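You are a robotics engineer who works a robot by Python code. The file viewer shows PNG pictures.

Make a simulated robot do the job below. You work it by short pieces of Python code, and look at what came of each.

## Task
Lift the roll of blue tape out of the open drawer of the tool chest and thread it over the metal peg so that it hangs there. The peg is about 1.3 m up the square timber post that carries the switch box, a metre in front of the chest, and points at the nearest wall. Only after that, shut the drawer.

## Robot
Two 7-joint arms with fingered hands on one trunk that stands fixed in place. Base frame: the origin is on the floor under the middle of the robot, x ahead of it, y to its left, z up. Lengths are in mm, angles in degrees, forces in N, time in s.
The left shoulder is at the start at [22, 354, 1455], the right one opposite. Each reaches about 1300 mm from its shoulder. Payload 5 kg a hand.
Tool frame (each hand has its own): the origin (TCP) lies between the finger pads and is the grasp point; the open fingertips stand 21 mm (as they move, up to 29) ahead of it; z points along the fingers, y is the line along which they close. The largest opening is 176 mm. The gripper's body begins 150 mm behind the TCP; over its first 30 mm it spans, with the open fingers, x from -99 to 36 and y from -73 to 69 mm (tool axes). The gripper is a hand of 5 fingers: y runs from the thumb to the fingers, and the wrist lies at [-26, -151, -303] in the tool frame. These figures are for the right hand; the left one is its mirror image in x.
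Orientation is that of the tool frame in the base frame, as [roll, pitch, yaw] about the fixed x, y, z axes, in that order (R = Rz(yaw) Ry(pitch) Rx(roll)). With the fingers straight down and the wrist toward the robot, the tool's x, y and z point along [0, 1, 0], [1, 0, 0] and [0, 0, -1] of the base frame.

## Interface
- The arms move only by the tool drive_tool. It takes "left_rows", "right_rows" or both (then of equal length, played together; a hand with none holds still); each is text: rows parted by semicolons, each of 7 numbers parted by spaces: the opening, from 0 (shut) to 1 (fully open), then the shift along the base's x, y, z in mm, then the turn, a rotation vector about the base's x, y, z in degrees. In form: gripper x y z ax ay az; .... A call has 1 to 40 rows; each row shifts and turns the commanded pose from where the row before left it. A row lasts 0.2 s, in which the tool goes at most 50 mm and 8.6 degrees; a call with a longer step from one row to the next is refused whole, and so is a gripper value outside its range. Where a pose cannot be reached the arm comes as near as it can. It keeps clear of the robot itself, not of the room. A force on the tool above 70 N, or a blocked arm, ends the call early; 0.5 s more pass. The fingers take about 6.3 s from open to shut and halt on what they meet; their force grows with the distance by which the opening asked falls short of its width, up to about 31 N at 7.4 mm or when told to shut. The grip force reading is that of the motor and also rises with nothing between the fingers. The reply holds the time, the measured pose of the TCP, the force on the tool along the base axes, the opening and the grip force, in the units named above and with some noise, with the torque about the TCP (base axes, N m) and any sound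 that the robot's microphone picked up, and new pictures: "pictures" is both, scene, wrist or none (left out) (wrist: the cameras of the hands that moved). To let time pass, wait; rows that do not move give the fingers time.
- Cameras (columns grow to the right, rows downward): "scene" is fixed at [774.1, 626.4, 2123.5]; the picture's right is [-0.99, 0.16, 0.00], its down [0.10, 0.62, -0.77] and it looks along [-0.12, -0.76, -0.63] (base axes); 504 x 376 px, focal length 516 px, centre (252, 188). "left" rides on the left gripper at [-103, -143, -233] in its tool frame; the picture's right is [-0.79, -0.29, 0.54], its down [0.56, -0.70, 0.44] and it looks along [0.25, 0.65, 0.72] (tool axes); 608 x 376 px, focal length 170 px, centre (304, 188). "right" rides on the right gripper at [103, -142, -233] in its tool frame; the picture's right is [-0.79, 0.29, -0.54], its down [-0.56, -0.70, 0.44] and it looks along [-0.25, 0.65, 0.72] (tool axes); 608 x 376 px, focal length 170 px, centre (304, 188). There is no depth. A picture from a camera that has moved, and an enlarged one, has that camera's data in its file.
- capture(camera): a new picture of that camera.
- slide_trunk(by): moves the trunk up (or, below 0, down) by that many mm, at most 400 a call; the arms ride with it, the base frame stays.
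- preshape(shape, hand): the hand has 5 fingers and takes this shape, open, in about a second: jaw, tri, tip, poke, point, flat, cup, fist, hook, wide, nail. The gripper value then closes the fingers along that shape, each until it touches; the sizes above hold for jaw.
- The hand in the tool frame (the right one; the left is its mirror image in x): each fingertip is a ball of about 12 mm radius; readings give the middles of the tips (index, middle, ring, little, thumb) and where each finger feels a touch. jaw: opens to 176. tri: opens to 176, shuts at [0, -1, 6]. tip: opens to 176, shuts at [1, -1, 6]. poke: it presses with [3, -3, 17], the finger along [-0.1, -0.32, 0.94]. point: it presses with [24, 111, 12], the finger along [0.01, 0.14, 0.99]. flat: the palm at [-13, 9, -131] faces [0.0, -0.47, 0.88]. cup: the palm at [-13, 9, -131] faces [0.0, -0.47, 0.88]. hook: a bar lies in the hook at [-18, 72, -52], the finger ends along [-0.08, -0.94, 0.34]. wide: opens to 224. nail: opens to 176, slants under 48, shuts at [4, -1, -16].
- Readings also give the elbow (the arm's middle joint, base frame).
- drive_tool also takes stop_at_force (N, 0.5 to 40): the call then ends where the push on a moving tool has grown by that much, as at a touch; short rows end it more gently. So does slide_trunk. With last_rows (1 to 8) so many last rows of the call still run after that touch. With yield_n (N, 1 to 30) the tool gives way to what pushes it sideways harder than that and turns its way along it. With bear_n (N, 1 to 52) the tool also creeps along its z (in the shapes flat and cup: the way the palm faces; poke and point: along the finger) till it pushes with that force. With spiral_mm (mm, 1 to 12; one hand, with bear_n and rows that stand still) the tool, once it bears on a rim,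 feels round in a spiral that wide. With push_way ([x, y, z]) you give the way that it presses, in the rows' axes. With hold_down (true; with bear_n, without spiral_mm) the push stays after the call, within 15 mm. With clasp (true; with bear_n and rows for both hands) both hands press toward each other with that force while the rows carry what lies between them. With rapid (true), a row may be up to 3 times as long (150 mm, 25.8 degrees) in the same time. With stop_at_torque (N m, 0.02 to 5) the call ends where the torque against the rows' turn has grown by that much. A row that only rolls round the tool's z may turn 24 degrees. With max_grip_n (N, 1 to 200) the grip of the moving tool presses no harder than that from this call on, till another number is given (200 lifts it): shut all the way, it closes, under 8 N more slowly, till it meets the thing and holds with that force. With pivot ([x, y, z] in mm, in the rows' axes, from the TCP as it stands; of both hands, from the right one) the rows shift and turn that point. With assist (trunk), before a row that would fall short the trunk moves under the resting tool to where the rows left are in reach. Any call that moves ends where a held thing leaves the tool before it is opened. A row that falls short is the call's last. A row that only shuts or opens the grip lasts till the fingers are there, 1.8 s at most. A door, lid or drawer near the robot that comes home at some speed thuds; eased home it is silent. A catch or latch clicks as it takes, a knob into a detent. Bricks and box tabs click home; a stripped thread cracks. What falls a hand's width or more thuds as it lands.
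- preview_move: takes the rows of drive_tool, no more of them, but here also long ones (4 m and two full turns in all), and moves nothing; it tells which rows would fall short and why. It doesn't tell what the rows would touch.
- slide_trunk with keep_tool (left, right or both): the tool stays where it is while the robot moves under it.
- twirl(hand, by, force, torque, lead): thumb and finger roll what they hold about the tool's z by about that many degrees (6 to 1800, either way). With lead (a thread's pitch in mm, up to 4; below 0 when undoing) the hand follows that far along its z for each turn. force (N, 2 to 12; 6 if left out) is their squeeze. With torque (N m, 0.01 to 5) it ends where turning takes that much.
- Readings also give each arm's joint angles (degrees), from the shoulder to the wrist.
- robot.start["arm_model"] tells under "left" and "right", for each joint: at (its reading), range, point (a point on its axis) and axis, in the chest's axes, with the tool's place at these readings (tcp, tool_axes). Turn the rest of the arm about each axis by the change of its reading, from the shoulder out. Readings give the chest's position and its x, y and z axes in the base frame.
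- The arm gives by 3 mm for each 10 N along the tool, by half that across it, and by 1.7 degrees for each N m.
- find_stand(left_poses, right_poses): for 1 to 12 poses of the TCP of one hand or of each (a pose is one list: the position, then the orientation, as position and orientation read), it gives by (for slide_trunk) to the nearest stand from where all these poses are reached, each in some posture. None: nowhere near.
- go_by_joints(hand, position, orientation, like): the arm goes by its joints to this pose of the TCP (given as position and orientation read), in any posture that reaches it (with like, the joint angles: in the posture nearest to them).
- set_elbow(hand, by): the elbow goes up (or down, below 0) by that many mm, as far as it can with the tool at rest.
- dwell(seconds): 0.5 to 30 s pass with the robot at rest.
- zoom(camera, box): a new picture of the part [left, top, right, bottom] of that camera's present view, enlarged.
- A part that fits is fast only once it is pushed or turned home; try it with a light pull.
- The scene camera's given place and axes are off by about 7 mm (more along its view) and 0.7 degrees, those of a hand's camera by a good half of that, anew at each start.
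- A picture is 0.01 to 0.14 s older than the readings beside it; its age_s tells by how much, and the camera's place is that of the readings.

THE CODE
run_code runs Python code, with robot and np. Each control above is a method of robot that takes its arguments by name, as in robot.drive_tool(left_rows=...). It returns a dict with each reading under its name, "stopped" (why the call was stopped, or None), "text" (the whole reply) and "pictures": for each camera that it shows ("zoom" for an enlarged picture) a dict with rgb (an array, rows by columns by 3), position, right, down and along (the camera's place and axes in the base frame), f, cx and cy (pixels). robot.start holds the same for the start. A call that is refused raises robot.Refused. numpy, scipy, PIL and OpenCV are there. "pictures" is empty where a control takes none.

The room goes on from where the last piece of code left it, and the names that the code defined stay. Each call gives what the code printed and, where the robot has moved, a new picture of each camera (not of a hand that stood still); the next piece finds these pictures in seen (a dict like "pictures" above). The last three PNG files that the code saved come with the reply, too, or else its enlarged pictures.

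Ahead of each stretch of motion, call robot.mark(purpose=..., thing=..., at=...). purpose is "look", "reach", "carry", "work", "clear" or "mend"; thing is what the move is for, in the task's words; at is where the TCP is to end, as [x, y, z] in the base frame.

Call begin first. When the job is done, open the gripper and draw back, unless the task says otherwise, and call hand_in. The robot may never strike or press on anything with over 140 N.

Request:
begin()

```text
The code runs in /workdir/runs/start0.
time: 0.0
left_position: [750.2, -148.4, 1468.1]
left_orientation: [179.9, -0.1, 90.1]
left_contact_force: [0.7, 0.4, -0.7]
left_torque: [0.05, 0.0, 0.04]
left_finger_gap: 175.8
left_grip_force: 0.2
left_shape: jaw
left_fingertips: [[-11.3, 99.9, 6.3], [18.8, 100.0, 7.6], [48.4, 101.4, 0.0], [74.9, 97.8, -32.1], [0.0, -100.9, 4.8]]
left_joint angles: [111.8, -0.9, -78.0, 77.0, 71.0, -97.8, 74.9]
left_elbow: [481.8, 312.6, 1645.5]
right_position: [591.4, -719.6, 1425.7]
right_orientation: [-179.7, -0.2, 89.5]
right_contact_force: [0.2, -0.4, -0.8]
right_torque: [0.03, 0.01, 0.04]
right_finger_gap: 175.7
right_grip_force: 0.0
right_shape: jaw
right_fingertips: [[10.7, 100.2, 5.9], [-18.9, 99.9, 6.4], [-48.0, 100.7, -0.5], [-75.4, 98.5, -31.6], [-0.1, -100.9, 3.7]]
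right_joint angles: [32.1, 87.6, 5.6, 108.3, 87.5, -90.6, 18.7]
right_elbow: [61.6, -850.8, 1460.8]
trunk travel left (down, up): [-613.0, 188.0]
chest position: [23.9, -0.1, 1454.9]
chest axes: [[0.9998, 0.0004, -0.022], [-0.0004, 1.0, 0.0003], [0.022, -0.0003, 0.9998]]
at 0 s; pictures: scene, right, left
```

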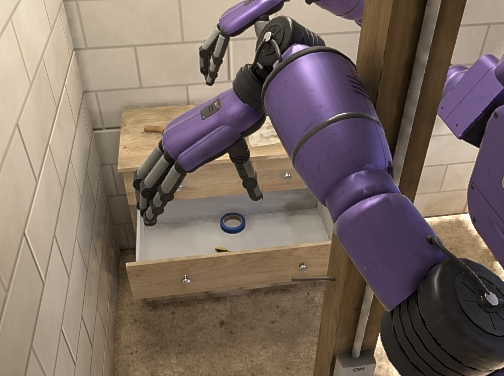

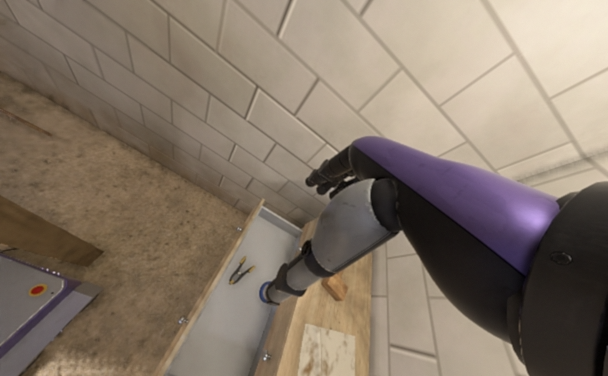

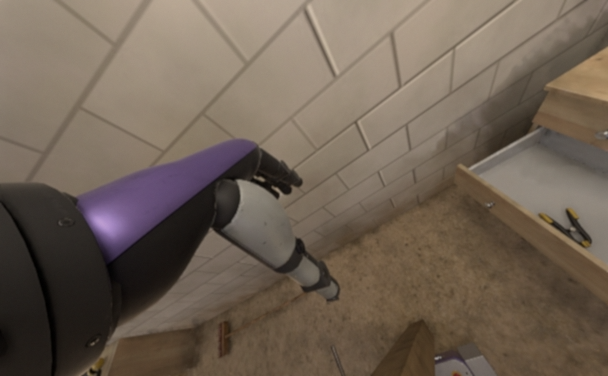

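```python
from PIL import Image
import json
print(robot.start.keys())
for k,v in robot.start['pictures'].items():
    print(k,{a:(b if a!='rgb' else b.shape) for a,b in v.items()})
print(robot.start['arm_model'])
def save(p,name,s=1):
    im=Image.fromarray(np.asarray(p['rgb']).astype(np.uint8))
    if s!=1: im=im.resize((int(im.width*s),int(im.height*s)),Image.LANCZOS)
    im.save(name)
save(robot.start['pictures']['scene'],'scene.png',2.5)
save(robot.start['pictures']['left'],'left.png',2.2)
save(robot.start['pictures']['right'],'right.png',2.2)
```

```text
dict_keys(['stopped', 'text', 'time', 'left_position', 'left_orientation', 'left_contact_force', 'left_torque', 'left_finger_gap', 'left_grip_force', 'left_shape', 'left_fingertips', 'left_joint angles', 'left_elbow', 'right_position', 'right_orientation', 'right_contact_force', 'right_torque', 'right_finger_gap', 'right_grip_force', 'right_shape', 'right_fingertips', 'right_joint angles', 'right_elbow', 'trunk travel left (down, up)', 'chest position', 'chest axes', 'pictures', 'arm_model'])
scene {'position': array([ 774.1,  626.4, 2123.5]), 'right': array([-0.9872,  0.1596,  0.    ]), 'down': array([ 0.101 ,  0.6245, -0.7745]), 'along': array([-0.1236, -0.7646, -0.6326]), 'f': 516.5, 'cx': 252.0, 'cy': 188.0, 'age_s': 0.036, 'rgb': (376, 504, 3)}
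right {'position': array([ 452.1, -615.3, 1660.3]), 'right': array([ 0.2807, -0.7967,  0.5351]), 'down': array([-0.7111, -0.5472, -0.4415]), 'along': array([ 0.6445, -0.2566, -0.7202]), 'f': 169.8, 'cx': 304.0, 'cy': 188.0, 'age_s': 0.036, 'rgb': (376, 608, 3)}
left {'position': array([ 607.8, -252.9, 1700.1]), 'right': array([-0.2847, -0.7912, -0.5412]), 'down': array([-0.7035,  0.556 , -0.4427]), 'along': array([ 0.6512,  0.2547, -0.7149]), 'f': 169.8, 'cx': 304.0, 'cy': 188.0, 'age_s': 0.03, 'rgb': (376, 608, 3)}
{'left': {'at': [111.82, -0.86, -77.96, 76.99, 71.01, -97.84, 74.85], 'range': [[-66.0, 170.0], [-23.0, 147.0], [-147.0, 147.0], [2.0, 144.0], [-164.0, 164.0], [-115.0, 115.0], [-172.0, 172.0]], 'point': [[-1.1, 268.8, 0.2], [-1.1, 354.5, 0.2], [137.1, 352.3, 57.8], [456.1, 311.1, 199.2], [507.1, 177.7, 251.1], [543.5, -121.9, 335.4], [578.2, -121.9, 292.8]], 'axis': [[0.0, -1.0, 0.0003], [-0.385, 0.0002, 0.9229], [-0.9228, 0.015, -0.385], [0.3737, -0.2089, -0.9037], [-0.1163, 0.9561, -0.269], [-0.7486, -0.2624, -0.6089], [-0.6308, -0.001, 0.7759]], 'slides': [False, False, False, False, False, False, False], 'tcp': [705.3, -147.9, 38.5], 'tool_axes': [[-0.0015, 1.0, 0.0001], [0.9993, 0.0015, 0.0368], [0.0368, 0.0001, -0.9993]]}, 'right': {'at': [32.08, 87.62, 5.61, 108.3, 87.47, -90.55, 18.67], 'range': [[-66.0, 170.0], [-23.0, 147.0], [-147.0, 147.0], [2.0, 144.0], [-164.0, 164.0], [-115.0, 115.0], [-172.0, 172.0]], 'point': [[-1.1, -268.0, 0.3], [-1.1, -353.8, 0.4], [2.3, -503.4, -4.8], [38.9, -852.7, 6.0], [157.3, -841.9, 100.7], [387.8, -744.7, 289.4], [422.3, -744.9, 246.5]], 'axis': [[0.0, -1.0, 0.0003], [-0.8395, -0.0001, -0.5433], [0.0226, -0.9991, -0.0346], [-0.6223, -0.0411, 0.7817], [0.7358, 0.31, 0.6021], [0.2393, -0.9507, 0.197], [0.6263, -0.0039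, -0.7795]], 'slides': [False, False, False, False, False, False, False], 'tcp': [548.2, -719.1, -8.3], 'tool_axes': [[0.0108, 0.9999, 0.0037], [0.9995, -0.0109, 0.0311], [0.0311, 0.0034, -0.9995]]}}
at 0 s; pictures: scene.png, left.png, right.png
```

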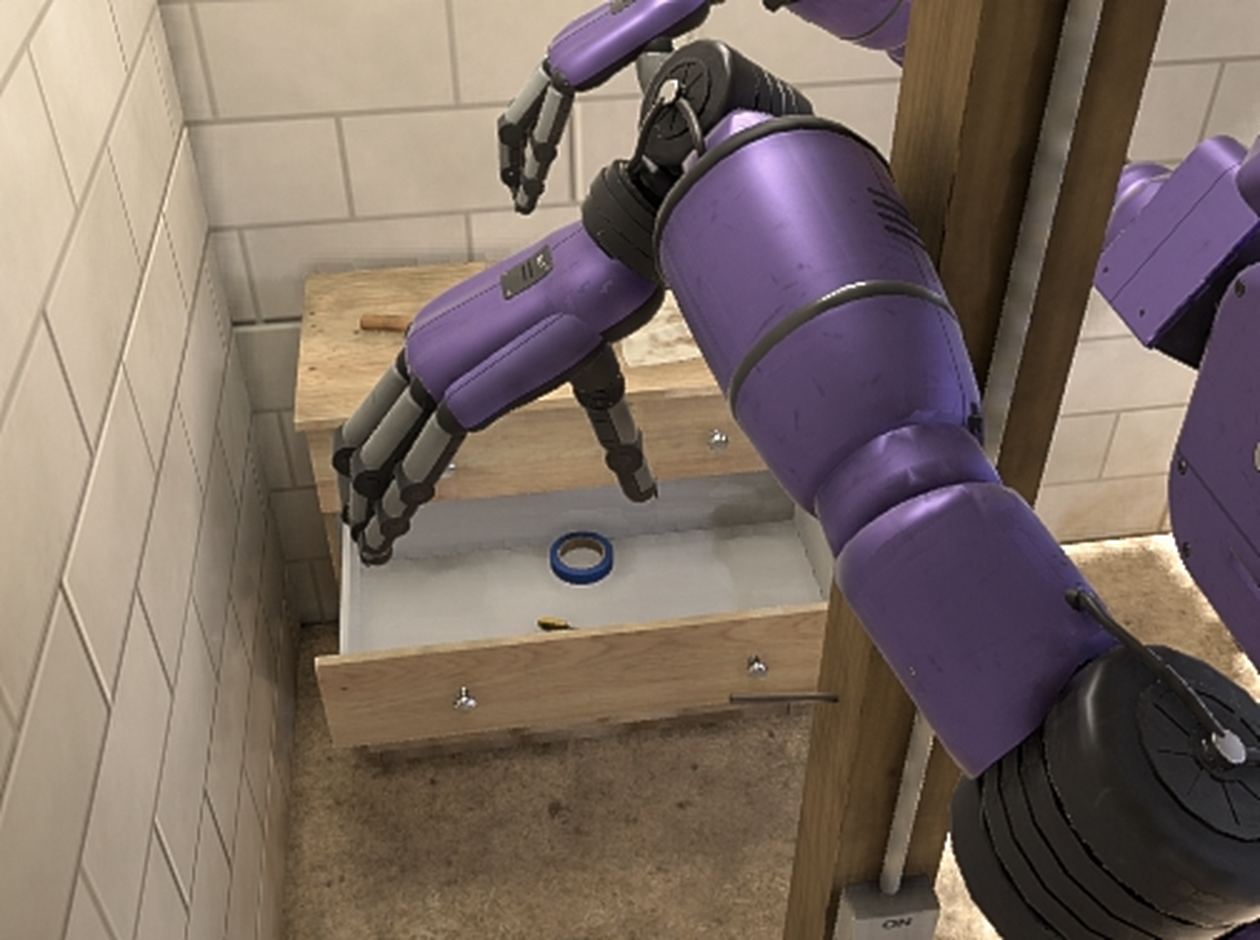

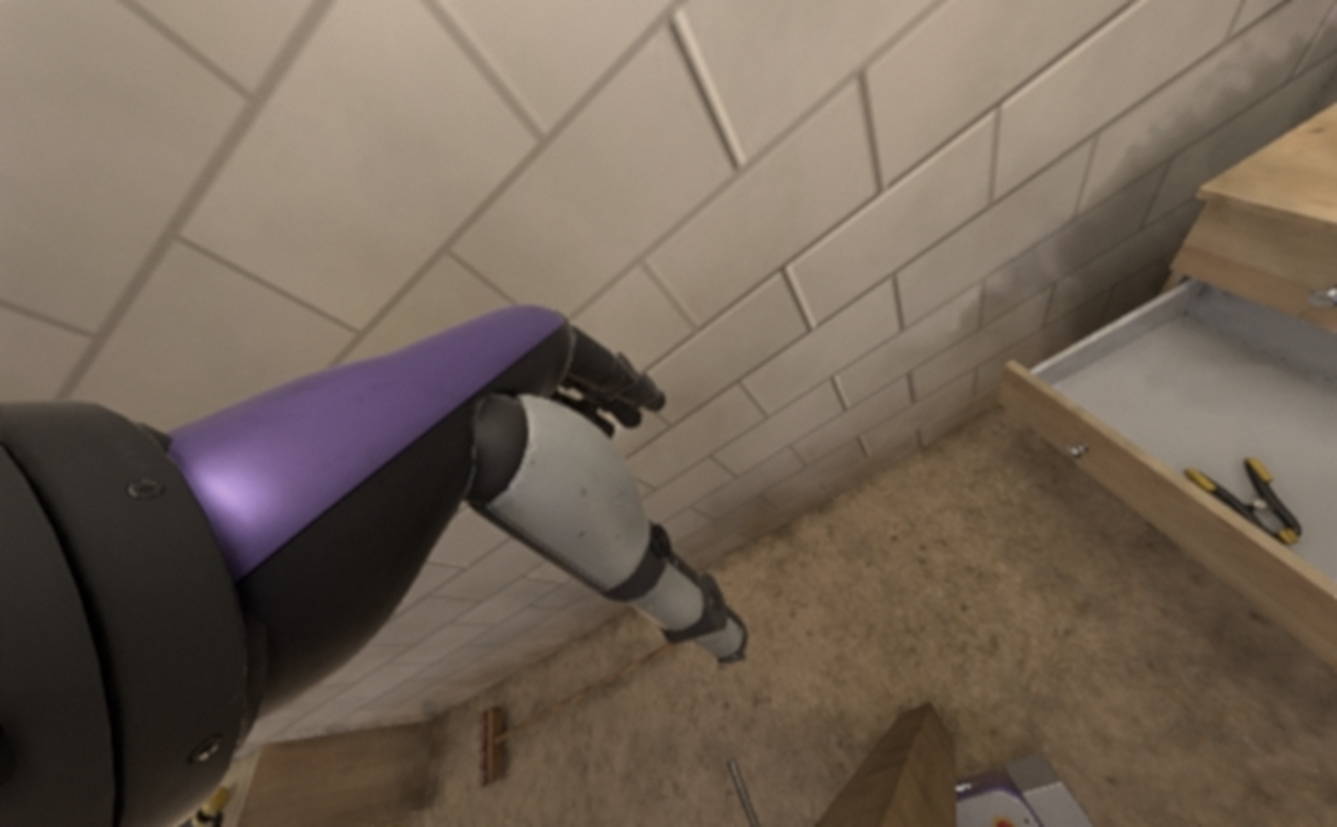

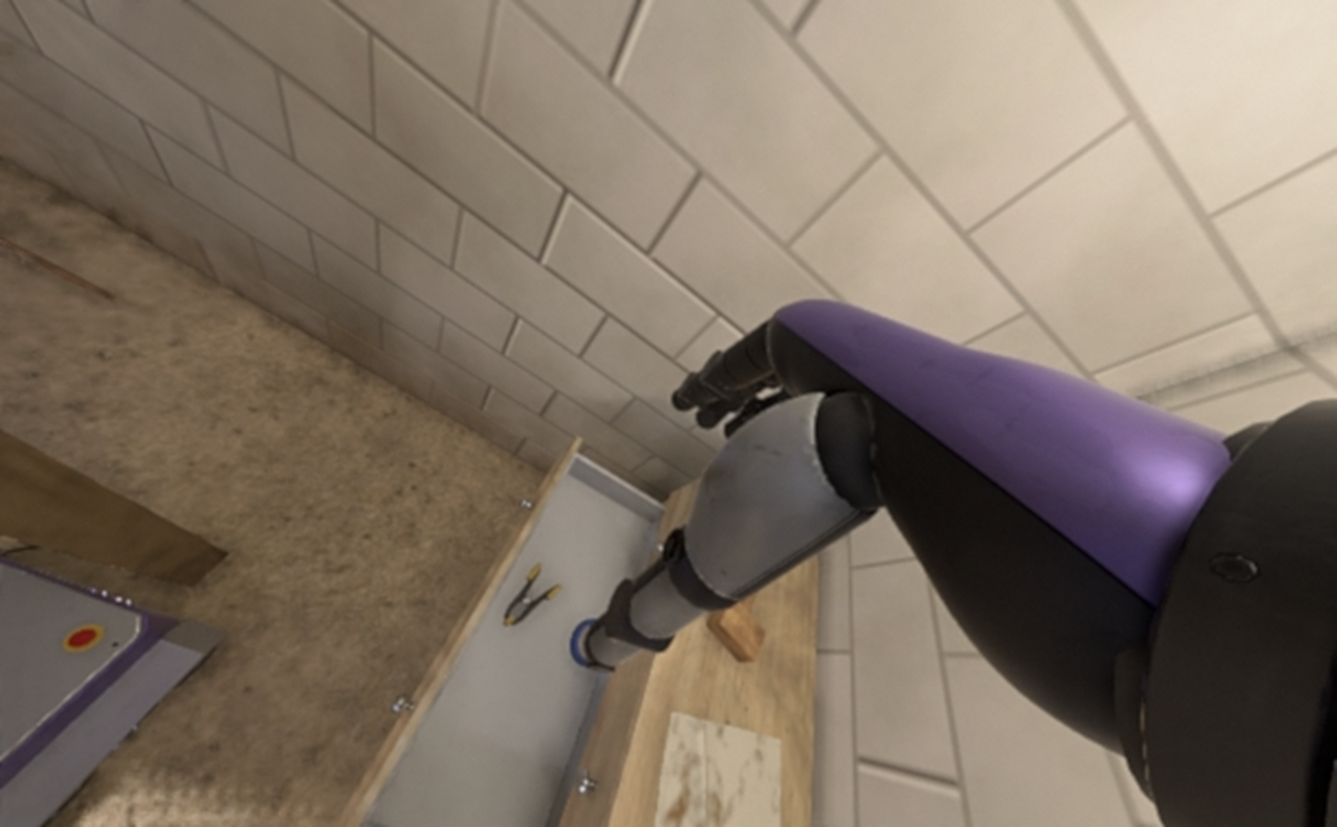

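```python
Z={}
def zoom(cam,box,name):
    r=robot.zoom(camera=cam,box=box)
    p=r['pictures']['zoom']; Z[name]=p
    print(name,p['rgb'].shape,p['f'],p['cx'],p['cy'])
    save(p,name+'.png',1.6)
    return p
zoom('scene',[190,185,280,265],'s_tape')
zoom('scene',[270,240,360,310],'s_peg')
zoom('left',[300,300,500,376],'l_peg')
```

```text
s_tape (376, 504, 3) 2427.7 331.9 14.1
s_peg (376, 504, 3) 2774.5 -86.4 -279.3
l_peg (376, 608, 3) 516.2 12.2 -195.5
at 0 s; pictures: s_tape.png, s_peg.png, l_peg.png
```

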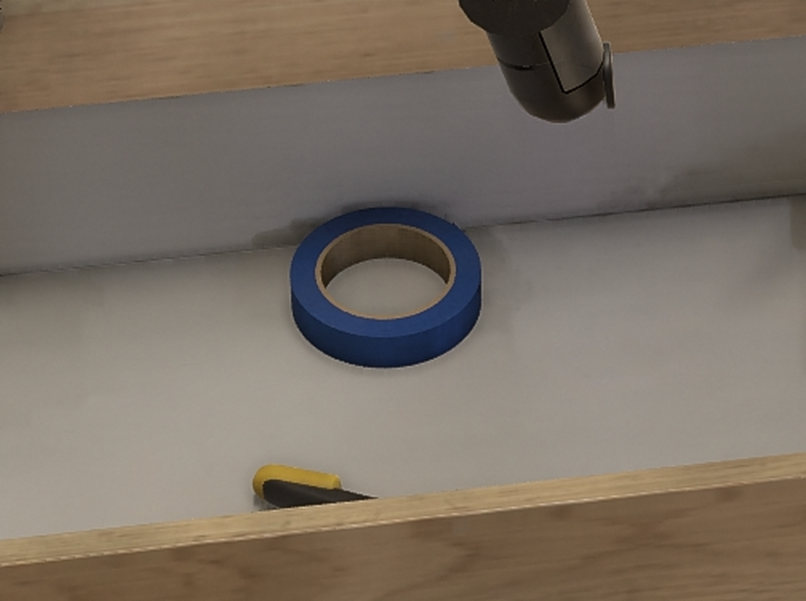

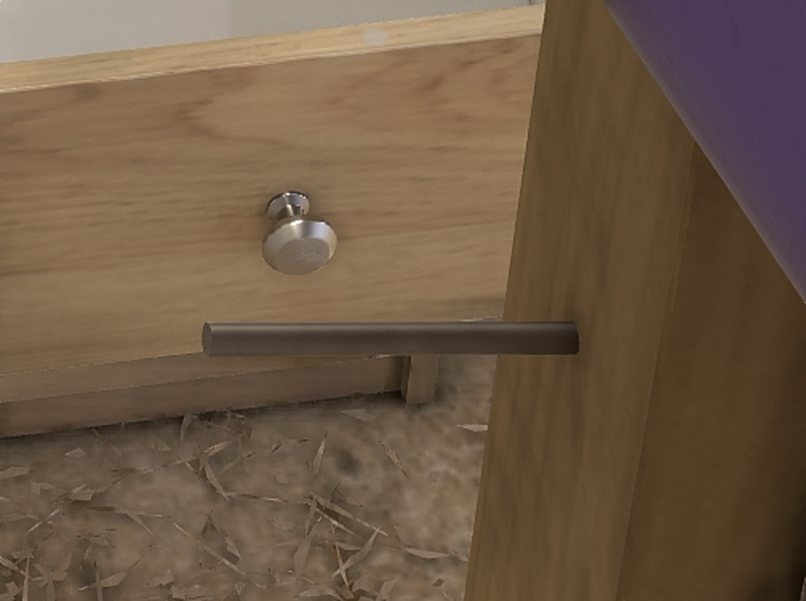

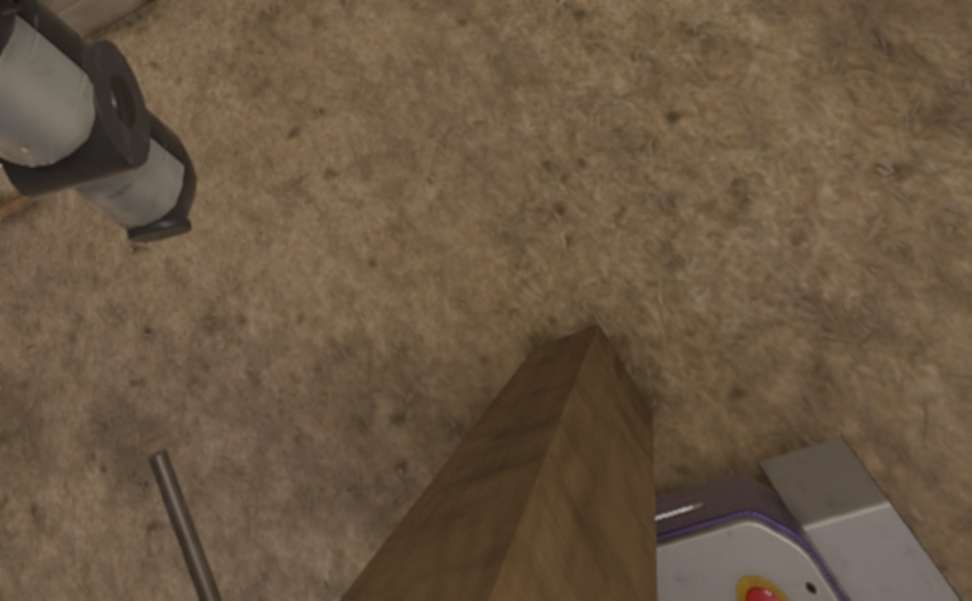

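```python
zoom('right',[150,185,330,376],'r_dr')
zoom('left',[440,80,608,300],'l_dr')
zoom('scene',[110,95,350,310],'s_dr')
```

```text
r_dr (376, 608, 3) 334.3 430.0 5.9
l_dr (376, 608, 3) 290.2 88.4 184.6
s_dr (376, 504, 3) 903.3 290.5 162.6
at 0 s; pictures: r_dr.png, l_dr.png, s_dr.png
```

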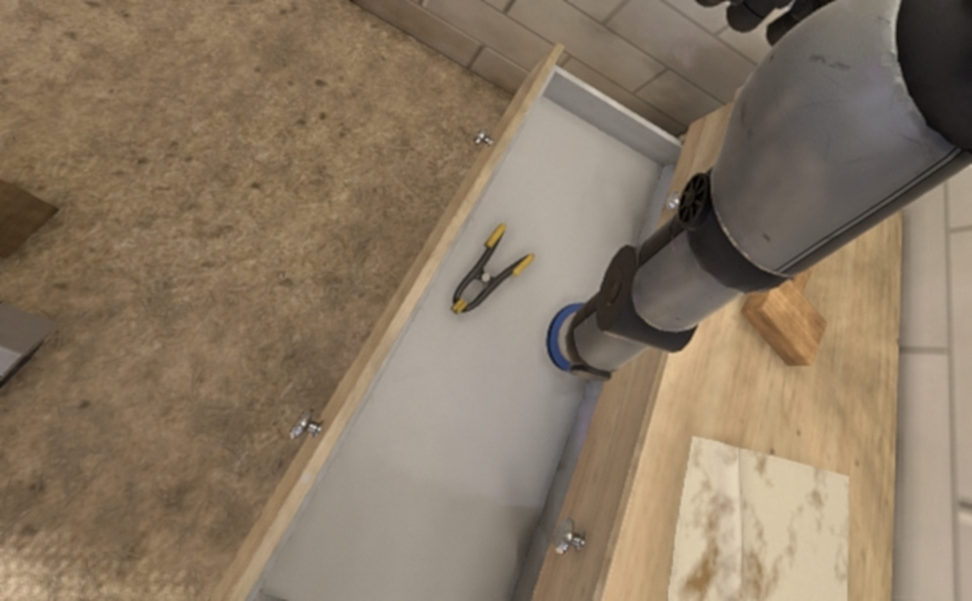

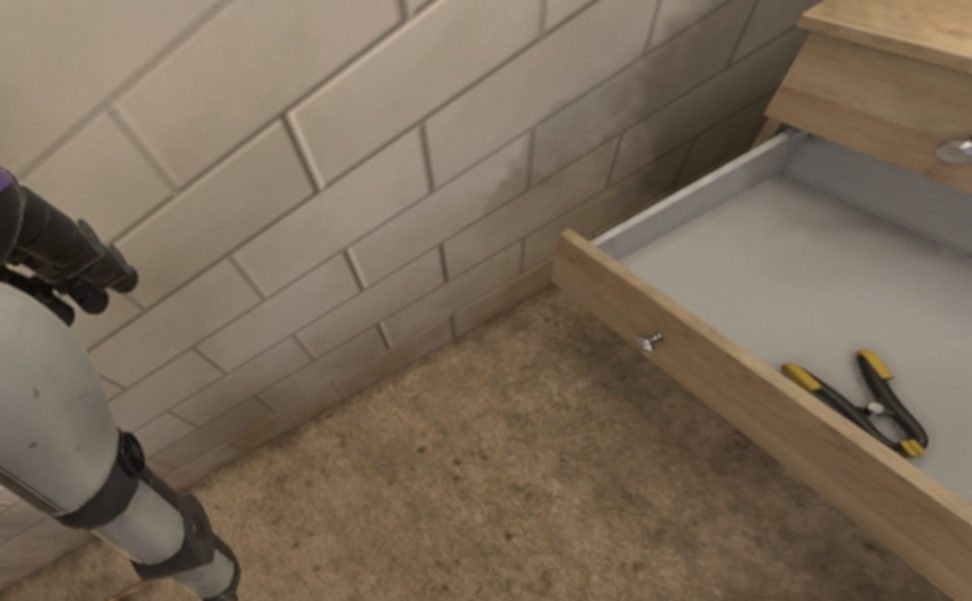

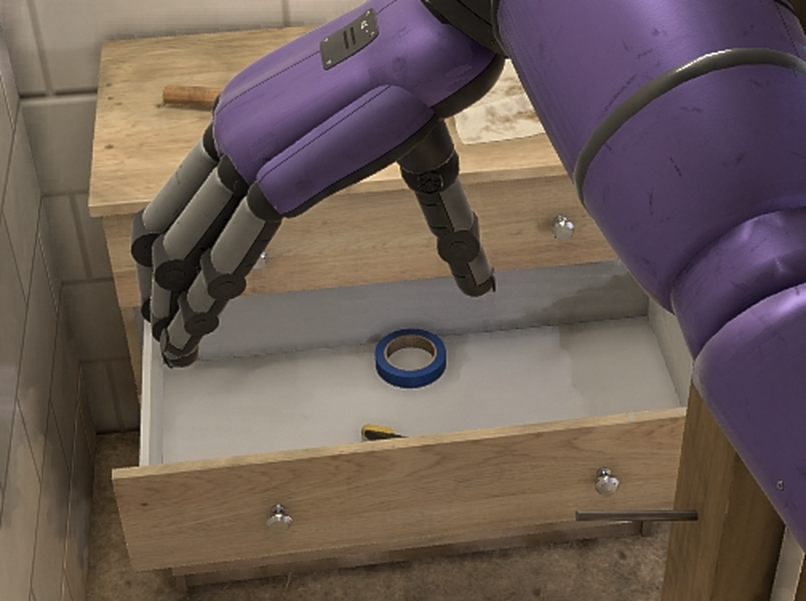

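```python
np.set_printoptions(precision=1,suppress=True)
def ray(p,u,v,s=1.6):
    if isinstance(p,str): p=Z[p]
    u/=s; v/=s
    d=np.array(p['along'])+np.array(p['right'])*(u-p['cx'])/p['f']+np.array(p['down'])*(v-p['cy'])/p['f']
    return np.array(p['position'],float),d/np.linalg.norm(d)
def tri(*rs):
    A=np.zeros((3,3));b=np.zeros(3)
    for o,d in rs:
        M=np.eye(3)-np.outer(d,d);A+=M;b+=M@o
    x=np.linalg.solve(A,b)
    return x,[round(float(np.linalg.norm(np.cross(x-o,d))),1) for o,d in rs]
def onz(r,z):
    o,d=r; return o+d*(z-o[2])/d[2]
def proj(p,X,s=1.6):
    if isinstance(p,str): p=Z[p]
    q=np.array(X)-p['position']
    w=q@p['along']
    return np.stack([(q@p['right']/w*p['f']+p['cx'])*s,(q@p['down']/w*p['f']+p['cy'])*s],-1)
print('peg tip',tri(ray('s_peg',206,339),ray('l_peg',158,455)))
print('front corner far top',tri(ray('s_dr',112,472),ray('l_dr',565,232),ray('r_dr',560,46)))
print('front corner far bottom',tri(ray('s_dr',134,572),ray('l_dr',553,282)))
print('knob far',tri(ray('s_dr',279,519),ray('l_dr',647,343),ray('r_dr',480,137)))
print('knob near',tri(ray('s_dr',607,483),ray('r_dr',301,427)))
print('knob up near',tri(ray('s_dr',563,229),ray('r_dr',565,536)))
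print('knob up far',tri(ray('s_dr',257,258),ray('l_dr',955,153),ray('r_dr',673,201)))
print('clamp handle',tri(ray('s_dr',366,430),ray('l_dr',864,354),ray('r_dr',531,257)))
print('clamp handle2',tri(ray('l_dr',788,368),ray('r_dr',502,227)))
print('clamp nose',tri(ray('l_dr',914,450),ray('r_dr',458,309)))
print('chest top corner',tri(ray('s_dr',88,208),ray('l_dr',802,14),ray('r_dr',691,124)))
print('back floor corner',tri(ray('l_dr',779,175),ray('r_dr',662,165)))
print('post foot',onz(ray('l_peg',596,324),0),onz(ray('l_peg',535,346),0),onz(ray('l_peg',652,405),0),onz(ray('r_dr',57,208),0),onz(ray('r_dr',8,257),0))
for z in [560,580,600,620,640,660,680,700]:
    print(z,onz(ray('s_tape',386,272),z),np.linalg.norm(onz(ray('s_tape',290,276),z)-onz(ray('s_tape',482,268),z)),onz(ray('r_dr',556,337),z))
```

```text
peg tip (array([ 587.1,  -49. , 1313.5]), [4.7, 4.7])
front corner far top (array([1027.3, -725.6,  705.8]), [2.2, 3.7, 2.1])
front corner far bottom (array([1025.8, -715.5,  515.1]), [2.3, 2.3])
knob far (array([ 820.4, -692.9,  615.6]), [5.0, 3.7, 1.3])
knob near (array([ 364.7, -692.2,  605.1]), [4.9, 4.9])
knob up near (array([  365.1, -1026.3,   798.4]), [6.3, 6.3])
knob up far (array([  818.5, -1024.3,   801.5]), [6.3, 7.6, 4.2])
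clamp handle (array([ 686.5, -893.6,  560.2]), [8.3, 5.7, 3.4])
clamp handle2 (array([ 716.2, -822.4,  547.7]), [0.1, 0.1])
clamp nose (array([ 569.3, -818.7,  560.4]), [2.0, 2.0])
chest top corner (array([ 1002. , -1008.2,   903.8]), [37.5, 41.9, 79.3])
back floor corner (array([  991.4, -1095.4,   543. ]), [2.4, 2.4])
post foot [501.2 -97.4   0. ] [501.8  -5.7   0. ] [ 407.7 -104.7    0. ] [506.2 -89.2   0. ] [409.2 -94.9   0. ]
560 [  590.2 -1047.4   560. ] 113.27602412930756 [  589.1 -1002.5   560. ]
580 [  592.6 -1026.    580. ] 111.8270183841292 [ 586.6 -995.5  580. ]
600 [  594.9 -1004.5   600. ] 110.37801263895099 [ 584.1 -988.5  600. ]
620 [ 597.3 -983.1  620. ] 108.92900689377286 [ 581.6 -981.4  620. ]
640 [ 599.6 -961.7  640. ] 107.48000114859464 [ 579.1 -974.4  640. ]
660 [ 602.  -940.3  660. ] 106.0309954034163 [ 576.6 -967.3  660. ]
680 [ 604.3 -918.9  680. ] 104.58198965823817 [ 574.1 -960.3  680. ]
700 [ 606.7 -897.5  700. ] 103.13298391305997 [ 571.6 -953.3  700. ]
at 0 s; pictures: none, as the robot has not moved
```

```python
zoom('scene',[110,150,200,230],'s_c1')
zoom('left',[510,70,608,170],'l_c1')
zoom('right',[220,240,320,320],'r_c1')
```

```text
s_c1 (376, 504, 3) 2427.7 707.9 178.6
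l_c1 (376, 608, 3) 638.4 -535.0 443.7
r_c1 (376, 608, 3) 798.0 463.8 -244.4
at 0 s; pictures: s_c1.png, l_c1.png, r_c1.png
```

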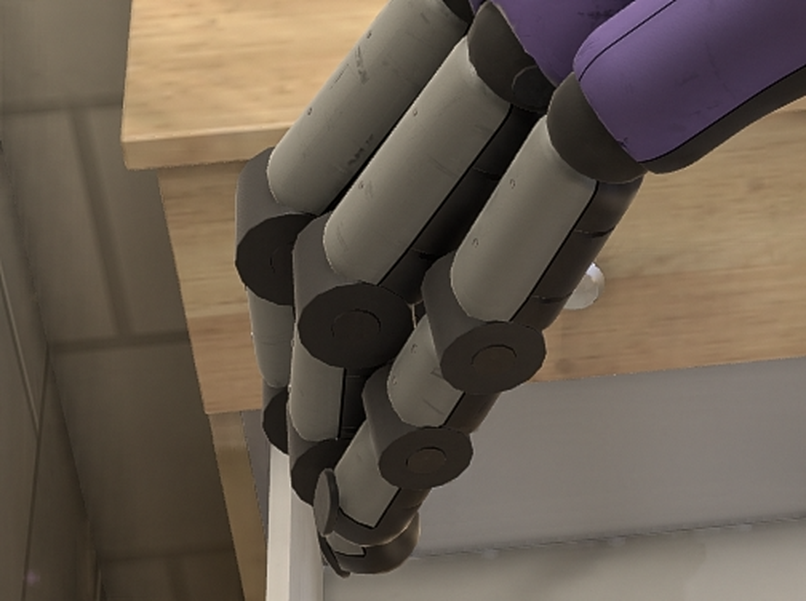

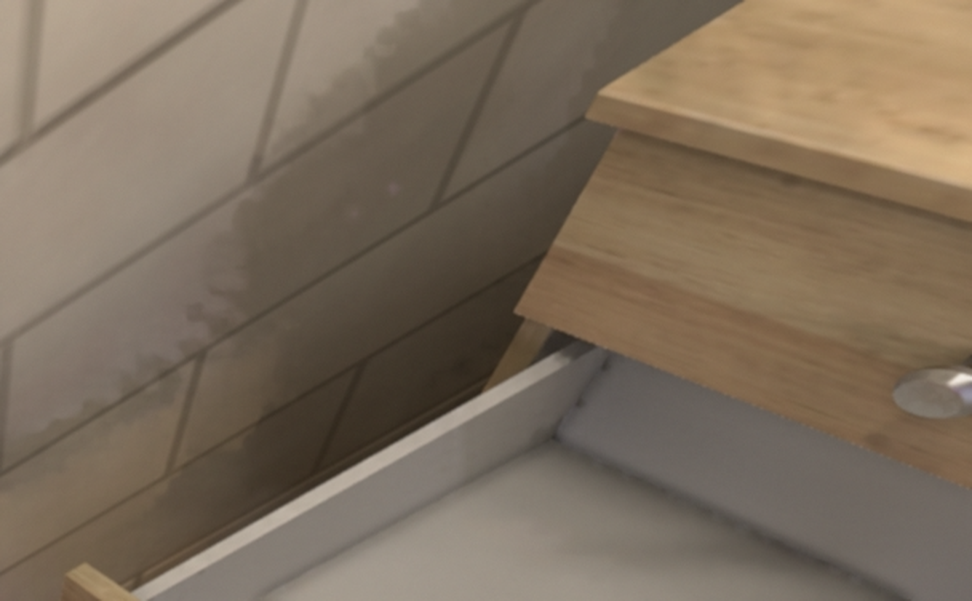

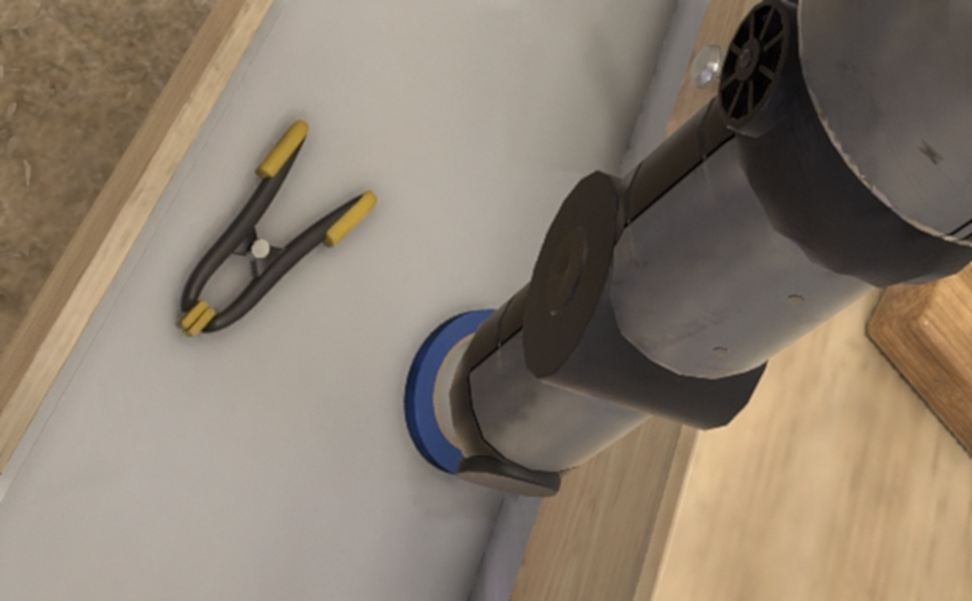

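```python
zoom('scene',[115,240,205,310],'s_c2')
zoom('left',[445,150,525,220],'l_c2')
zoom('right',[225,185,325,260],'r_c2')
```

```text
s_c2 (376, 504, 3) 2774.5 746.2 -279.3
l_c2 (376, 608, 3) 912.1 -668.2 204.1
r_c2 (376, 608, 3) 851.2 449.4 15.0
at 0 s; pictures: s_c2.png, l_c2.png, r_c2.png
```

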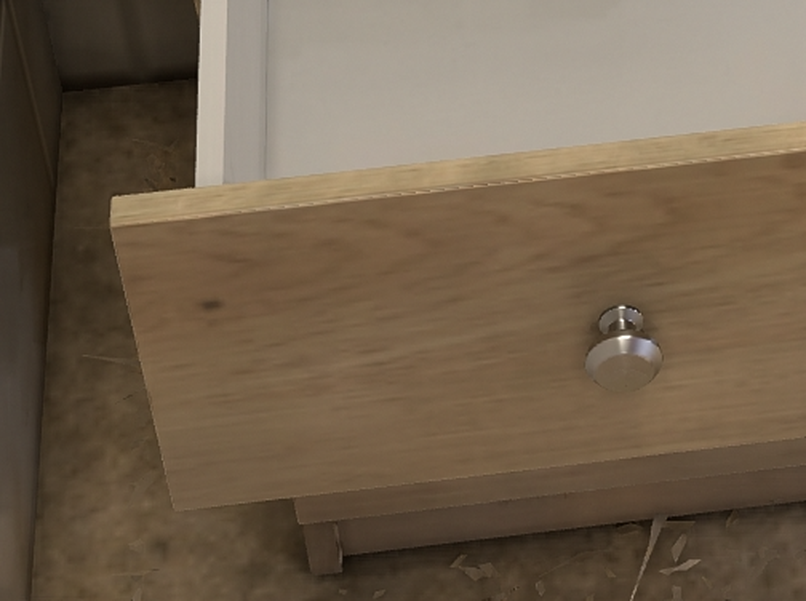

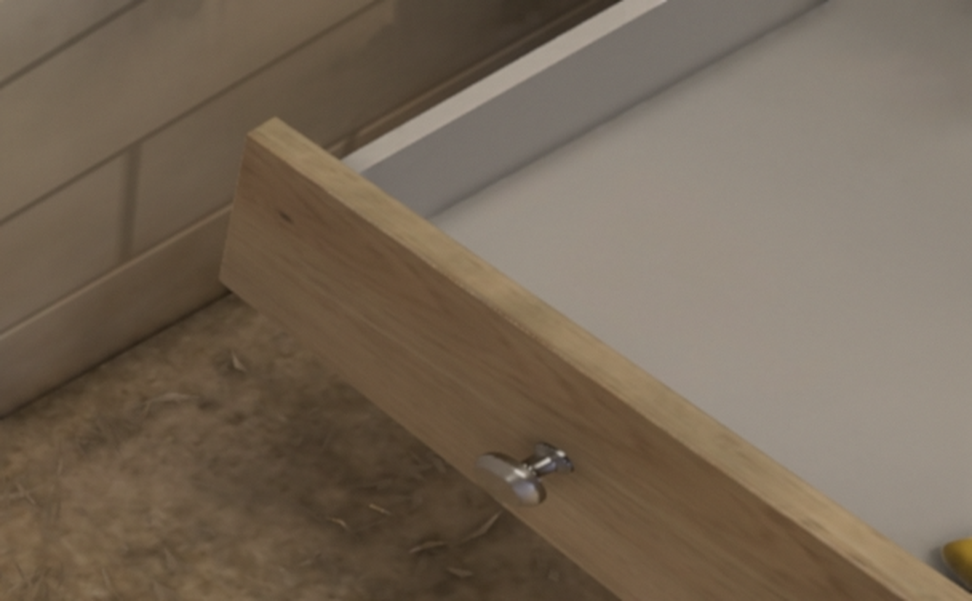

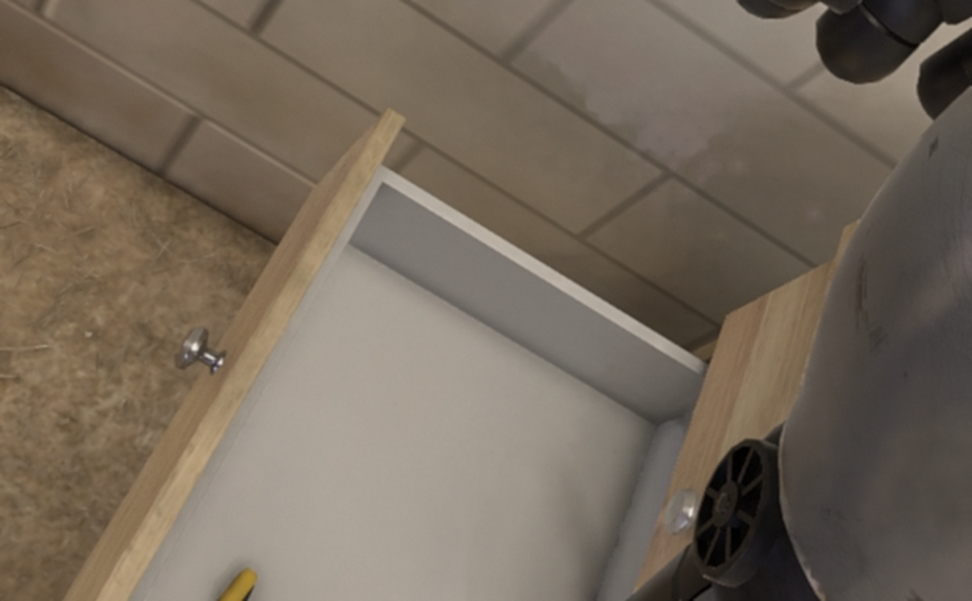

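```python
zoom('scene',[240,130,340,220],'s_c3')
zoom('right',[160,295,300,376],'r_c3')
zoom('left',[525,195,608,260],'l_c3')
```

```text
s_c3 (376, 504, 3) 2157.9 93.2 242.3
r_c3 (376, 608, 3) 737.4 625.4 -440.5
l_c3 (376, 608, 3) 982.2 -1150.5 -40.5
at 0 s; pictures: s_c3.png, r_c3.png, l_c3.png
```

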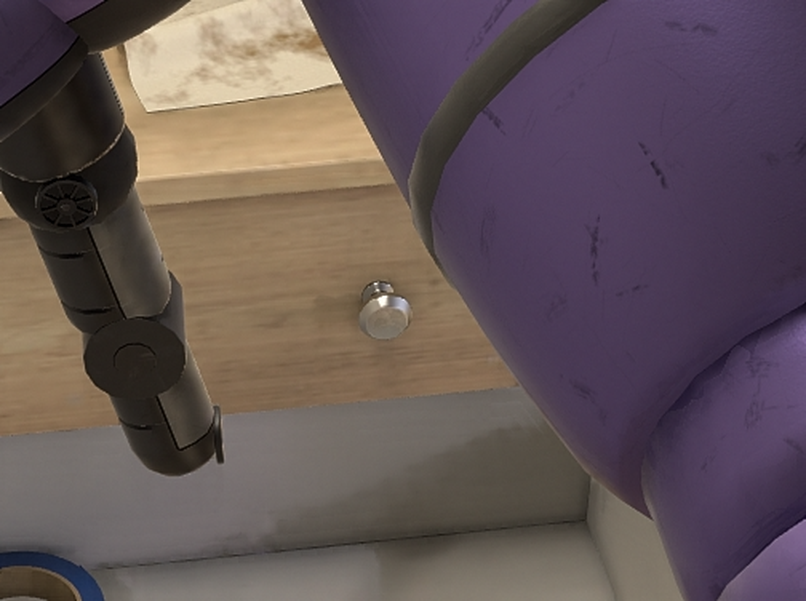

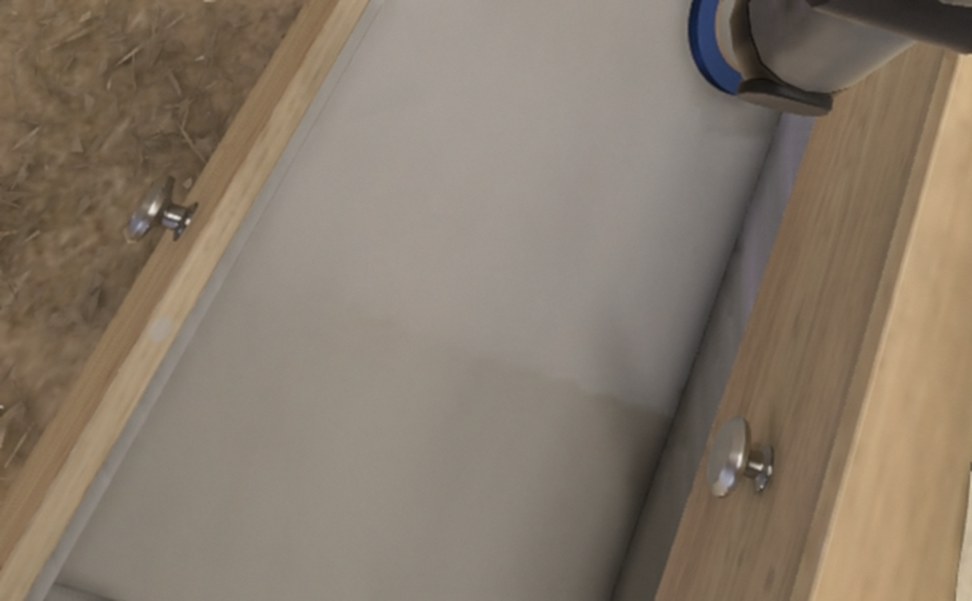

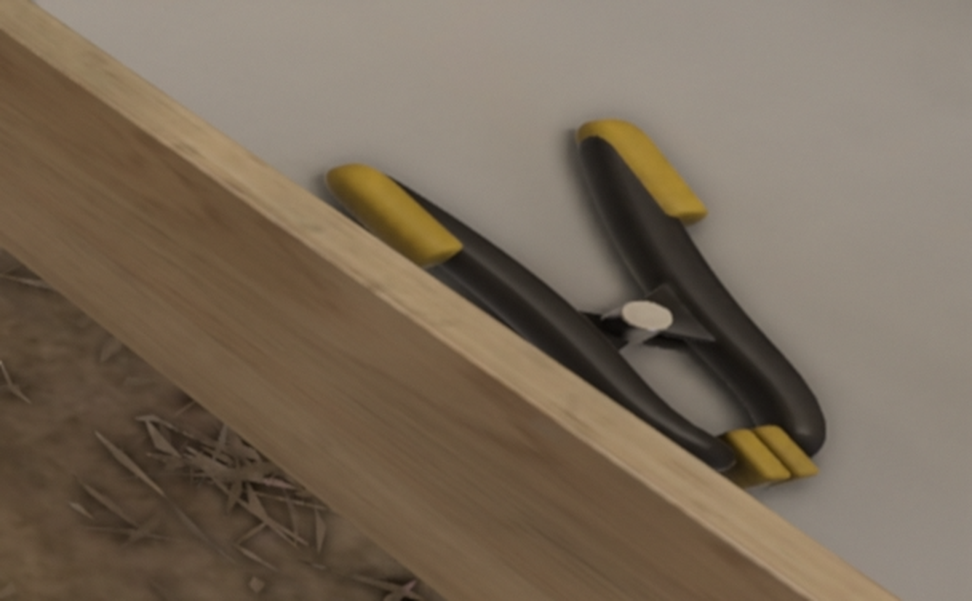

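```python
from scipy.spatial.transform import Rotation as Rot
from scipy.optimize import least_squares
S0=robot.start
def Rm(o): return Rot.from_euler('xyz',o,degrees=True).as_matrix()
CAL={'s':np.zeros(6),'l':np.zeros(6),'r':np.zeros(6)}
def cam(name,c=None):
    p=Z[name]; c=CAL[name[0]] if c is None else c
    A=np.array([p['right'],p['down'],p['along']]).T
    B=A@Rot.from_rotvec(np.radians(c[3:])).as_matrix()
    return dict(position=np.array(p['position'])+A@c[:3],right=B[:,0],down=B[:,1],along=B[:,2],f=p['f'],cx=p['cx'],cy=p['cy'])
init=dict(yaw=0,xf=1027,yf=-722,zt=705,zb=515,yu=-1055,zu=709,kx1=820,kx2=365,kz=610,kl=34,xi=991,xi2=195,yb=-1095,zf=543,th=18,
 tx=1045,ty=-1040,tz=920,cx=625,cy=-840,cz=565,px=587,py=-49,pz=1313,qx=502,qy=-97,qw=94,rx=590,ry=-1035,sx=330,wx=1130,wy=-1500)
keys=list(init)
def feats(P):
    Rz=Rot.from_euler('z',P['yaw'],degrees=True).as_matrix(); c0=np.array([590,-1000,0.])
    C=lambda x,y,z: c0+Rz@(np.array([x,y,z])-c0)
    g=P
    F=[(C(g['xf'],g['yf'],g['zt']),[('s_c2',110,228),('l_c2',248,133),('r_c2',388,108)]),
    (C(g['xf'],g['yf']-g['th'],g['zt']),[('s_c2',112,197),('l_c2',275,116),('r_c2',406,118)]),
    (C(g['xf'],g['yf'],g['zb']),[('s_c2',175,511),('l_c2',219,279)]),
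    (C(g['xf'],g['yu'],g['zu']),[('s_c1',206,415),('l_c1',514,311),('r_c2',726,316)]),
    (C(g['kx1'],g['yf']+g['kl'],g['kz']),[('s_c2',623,372),('l_c2',502,467),('r_c2',187,347)]),
    (C(g['kx1'],g['yu']+g['kl'],g['kz']),[('l_c1',927,398),('r_c2',676,511)]),
    (C(g['kx2'],g['yf']+g['kl'],g['kz']),[('s_peg',300,255),('r_c3',143,208)]),
    (C(g['kx2'],g['yu']+g['kl'],g['kz']),[('s_c3',385,323),('r_c3',721,457)]),
    (C(g['xi'],g['yb'],g['zf']),[('l_c1',556,438),('r_c2',657,425)]),
    (C(g['xi2'],g['yb'],g['zf']),[('s_c3',587,520)]),
    (C(g['tx'],g['ty'],g['tz']),[('s_c1',121,141),('l_c1',598,93)]),
    (C(g['sx'],g['yf']-g['th']/2,g['zt']),[('s_peg',375,37),('r_c3',160,329)]),
    (np.array([g['cx'],g['cy'],g['cz']]),[('l_c3',647,315),('r_c1',261,248)]),
    (np.array([g['px'],g['py'],g['pz']]),[('s_peg',206,339),('l_peg',158,455)]),
    (np.array([g['qx'],g['qy'],0]),[('l_peg',596,324),('r_dr',57,208)]),
    (np.array([g['qx']-g['qw'],g['qy'],0]),[('l_peg',652,405),('r_dr',8,257)]),
    (np.array([g['qx'],g['qy']+g['qw'],0]),[('l_peg',535,346)]),
    (C(g['wx'],g['wy'],0),[('s_c2',63,92)]),
    ]
    L=[((g['qx'],g['qy'],0),(g['qx'],g['qy'],1300),[('s_peg',546,0),('s_peg',465,600),('l_peg',492,600)]),
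       ((g['qx'],g['qy']+g['qw'],0),(g['qx'],g['qy']+g['qw'],1300),[('s_peg',696,142),('s_peg',616,600),('l_peg',342,600)]),
       ((g['qx']-g['qw'],g['qy'],0),(g['qx']-g['qw'],g['qy'],1000),[('l_peg',657,600)]),
       (C(200,g['yb'],g['zf']),C(900,g['yb'],g['zf']),[('s_tape',0,275),('s_tape',800,195),('r_c3',612,600),('r_c3',740,240)]),
       (C(200,g['yu'],g['zu']),C(900,g['yu'],g['zu']),[('s_tape',0,113),('s_tape',800,37),('r_c3',656,600),('l_c1',970,489)]),
       (C(g['wx'],-1000,0),C(g['wx'],0,0),[('r_c2',0,84),('r_c2',275,244),('l_c2',0,419),('l_c2',225,292),('s_c2',32,600)]),
       ]
    return F,L
def res(x):
    cs={'s':x[:6],'l':x[6:12],'r':x[12:18]}
    P=dict(zip(keys,x[18:])); r=[]
    F,L=feats(P)
    for X,obs in F:
        for n,u,v in obs:
            r+=list((proj(cam(n,cs[n[0]]),X)-[u,v])/2)
    for A,B,obs in L:
        for n,u,v in obs:
            c=cam(n,cs[n[0]]);a=proj(c,A);b=proj(c,B);d=(b-a)/np.linalg.norm(b-a)
            r.append(((u-a[0])*d[1]-(v-a[1])*d[0])/2)
    # left thumb tip in scene
    T=np.array(S0['left_position'])+Rm(S0['left_orientation'])@np.array(S0['left_fingertips'][4])
    r+=list((proj(cam('s_tape',cs['s']),T)-[557,75])/8)
    r.append((P['xi']+P['xi2']-P['kx1']-P['kx2'])/1)
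    r+=list(cs['s']/[5,5,8,.5,.5,.5])+list(cs['l']/[3,3,4,.3,.3,.3])+list(cs['r']/[3,3,4,.3,.3,.3])
    return np.array(r)
o=least_squares(res,np.r_[np.zeros(18),[init[k] for k in keys]],loss='soft_l1')
np.set_printoptions(precision=2,suppress=True)
sd=np.sqrt(np.diag(np.linalg.pinv(o.jac.T@o.jac)))
print(o.x[:18].reshape(3,6));G=dict(zip(keys,o.x[18:]));print({k:(round(v,1),round(s,1)) for (k,v),s in zip(G.items(),sd[18:])});print(o.fun)
CAL={'s':o.x[:6],'l':o.x[6:12],'r':o.x[12:18]}
zt=G['zf']+24
c=cam('s_tape')
for uv in [(290,276),(482,268),(386,207),(386,338),(321,273),(451,270)]: print(onz(ray(c,*uv),zt))
print(onz(ray(c,386,367),G['zf']))
```

```text
code8:65: RuntimeWarning: invalid value encountered in sqrt
  sd=np.sqrt(np.diag(np.linalg.pinv(o.jac.T@o.jac)))
[[-3.91 -7.85  4.04 -0.5  -0.21 -0.28]
 [-0.82  1.68 -0.84 -0.11 -0.1   0.17]
 [-0.68  0.16  0.38 -0.19 -0.09 -0.11]]
{'yaw': (np.float64(-0.2), np.float64(0.2)), 'xf': (np.float64(1037.0), np.float64(3.6)), 'yf': (np.float64(-718.2), np.float64(2.9)), 'zt': (np.float64(683.5), np.float64(5.0)), 'zb': (np.float64(490.9), np.float64(6.4)), 'yu': (np.float64(-1134.2), np.float64(5.7)), 'zu': (np.float64(620.2), np.float64(7.3)), 'kx1': (np.float64(825.4), np.float64(3.8)), 'kx2': (np.float64(366.8), np.float64(3.4)), 'kz': (np.float64(612.4), np.float64(10.2)), 'kl': (np.float64(29.5), np.float64(2.5)), 'xi': (np.float64(998.1), np.float64(4.4)), 'xi2': (np.float64(194.3), np.float64(4.7)), 'yb': (np.float64(-1116.5), np.float64(5.7)), 'zf': (np.float64(509.3), np.float64(9.1)), 'th': (np.float64(18.0), np.float64(1.1)), 'tx': (np.float64(1049.0), np.float64(3.9)), 'ty': (np.float64(-1045.8), np.float64(5.9)), 'tz': (np.float64(891.0), np.float64(5.8)), 'cx': (np.float64(625.6), np.float64(2.8)), 'cy': (np.float64(-840.2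), np.float64(4.2)), 'cz': (np.float64(545.5), np.float64(8.8)), 'px': (np.float64(589.8), np.float64(1.9)), 'py': (np.float64(-47.7), np.float64(2.5)), 'pz': (np.float64(1315.6), np.float64(2.8)), 'qx': (np.float64(498.7), np.float64(2.0)), 'qy': (np.float64(-95.1), np.float64(2.8)), 'qw': (np.float64(97.2), np.float64(1.0)), 'rx': (np.float64(881.9), np.float64(nan)), 'ry': (np.float64(-1014.9), np.float64(0.0)), 'sx': (np.float64(330.2), np.float64(3.4)), 'wx': (np.float64(1197.3), np.float64(3.6)), 'wy': (np.float64(-1475.3), np.float64(8.8))}
[ -0.35   0.16  -1.32  -0.35  -1.91  -0.59  -0.6    0.14   0.4   -0.61
  -1.48   0.29  -0.29   0.03  -0.55  -0.02   9.97   0.35  35.06   0.46
   9.71  29.22  -1.29 -19.59   3.67   1.03   1.64  -5.6  -14.12  45.12
 -17.2   36.71   2.71 -19.44  -1.09   0.24 -15.19  59.79   0.74 -19.38
  -0.64  -0.01  -0.26   2.49   0.13  -0.19   0.02   0.02  -0.01  -0.03
   0.51  -0.13  -0.02  -0.51  -0.01  -0.12  -0.15   0.11  -0.05   0.
   0.01   0.06   1.48  -1.24   1.     0.55   0.     1.29  -0.61   0.01
  -0.16  -0.3    0.11   0.01   1.07  -1.13   0.28   0.29  -0.44  -0.41
   0.57  -0.14   0.59   0.39  -0.55  -1.51  -0.68  26.02  14.56   0.38
   0.52   0.75  -0.71  -0.28   0.1    0.05   0.11  -0.78  -1.57   0.51
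  -0.99  -0.42  -0.56  -0.27   0.56  -0.21  -0.38  -0.33   0.56  -0.23
   0.05   0.09  -0.64  -0.31  -0.38]
[  657.64 -1064.85   533.28]
[  543.73 -1054.31   533.28]
[  593.57 -1116.45   533.28]
[  607.78 -1003.97   533.28]
[  639.12 -1064.62   533.28]
[  562.25 -1055.41   533.28]
[  608.29 -1004.25   509.28]
at 0 s; pictures: none, as the robot has not moved
```

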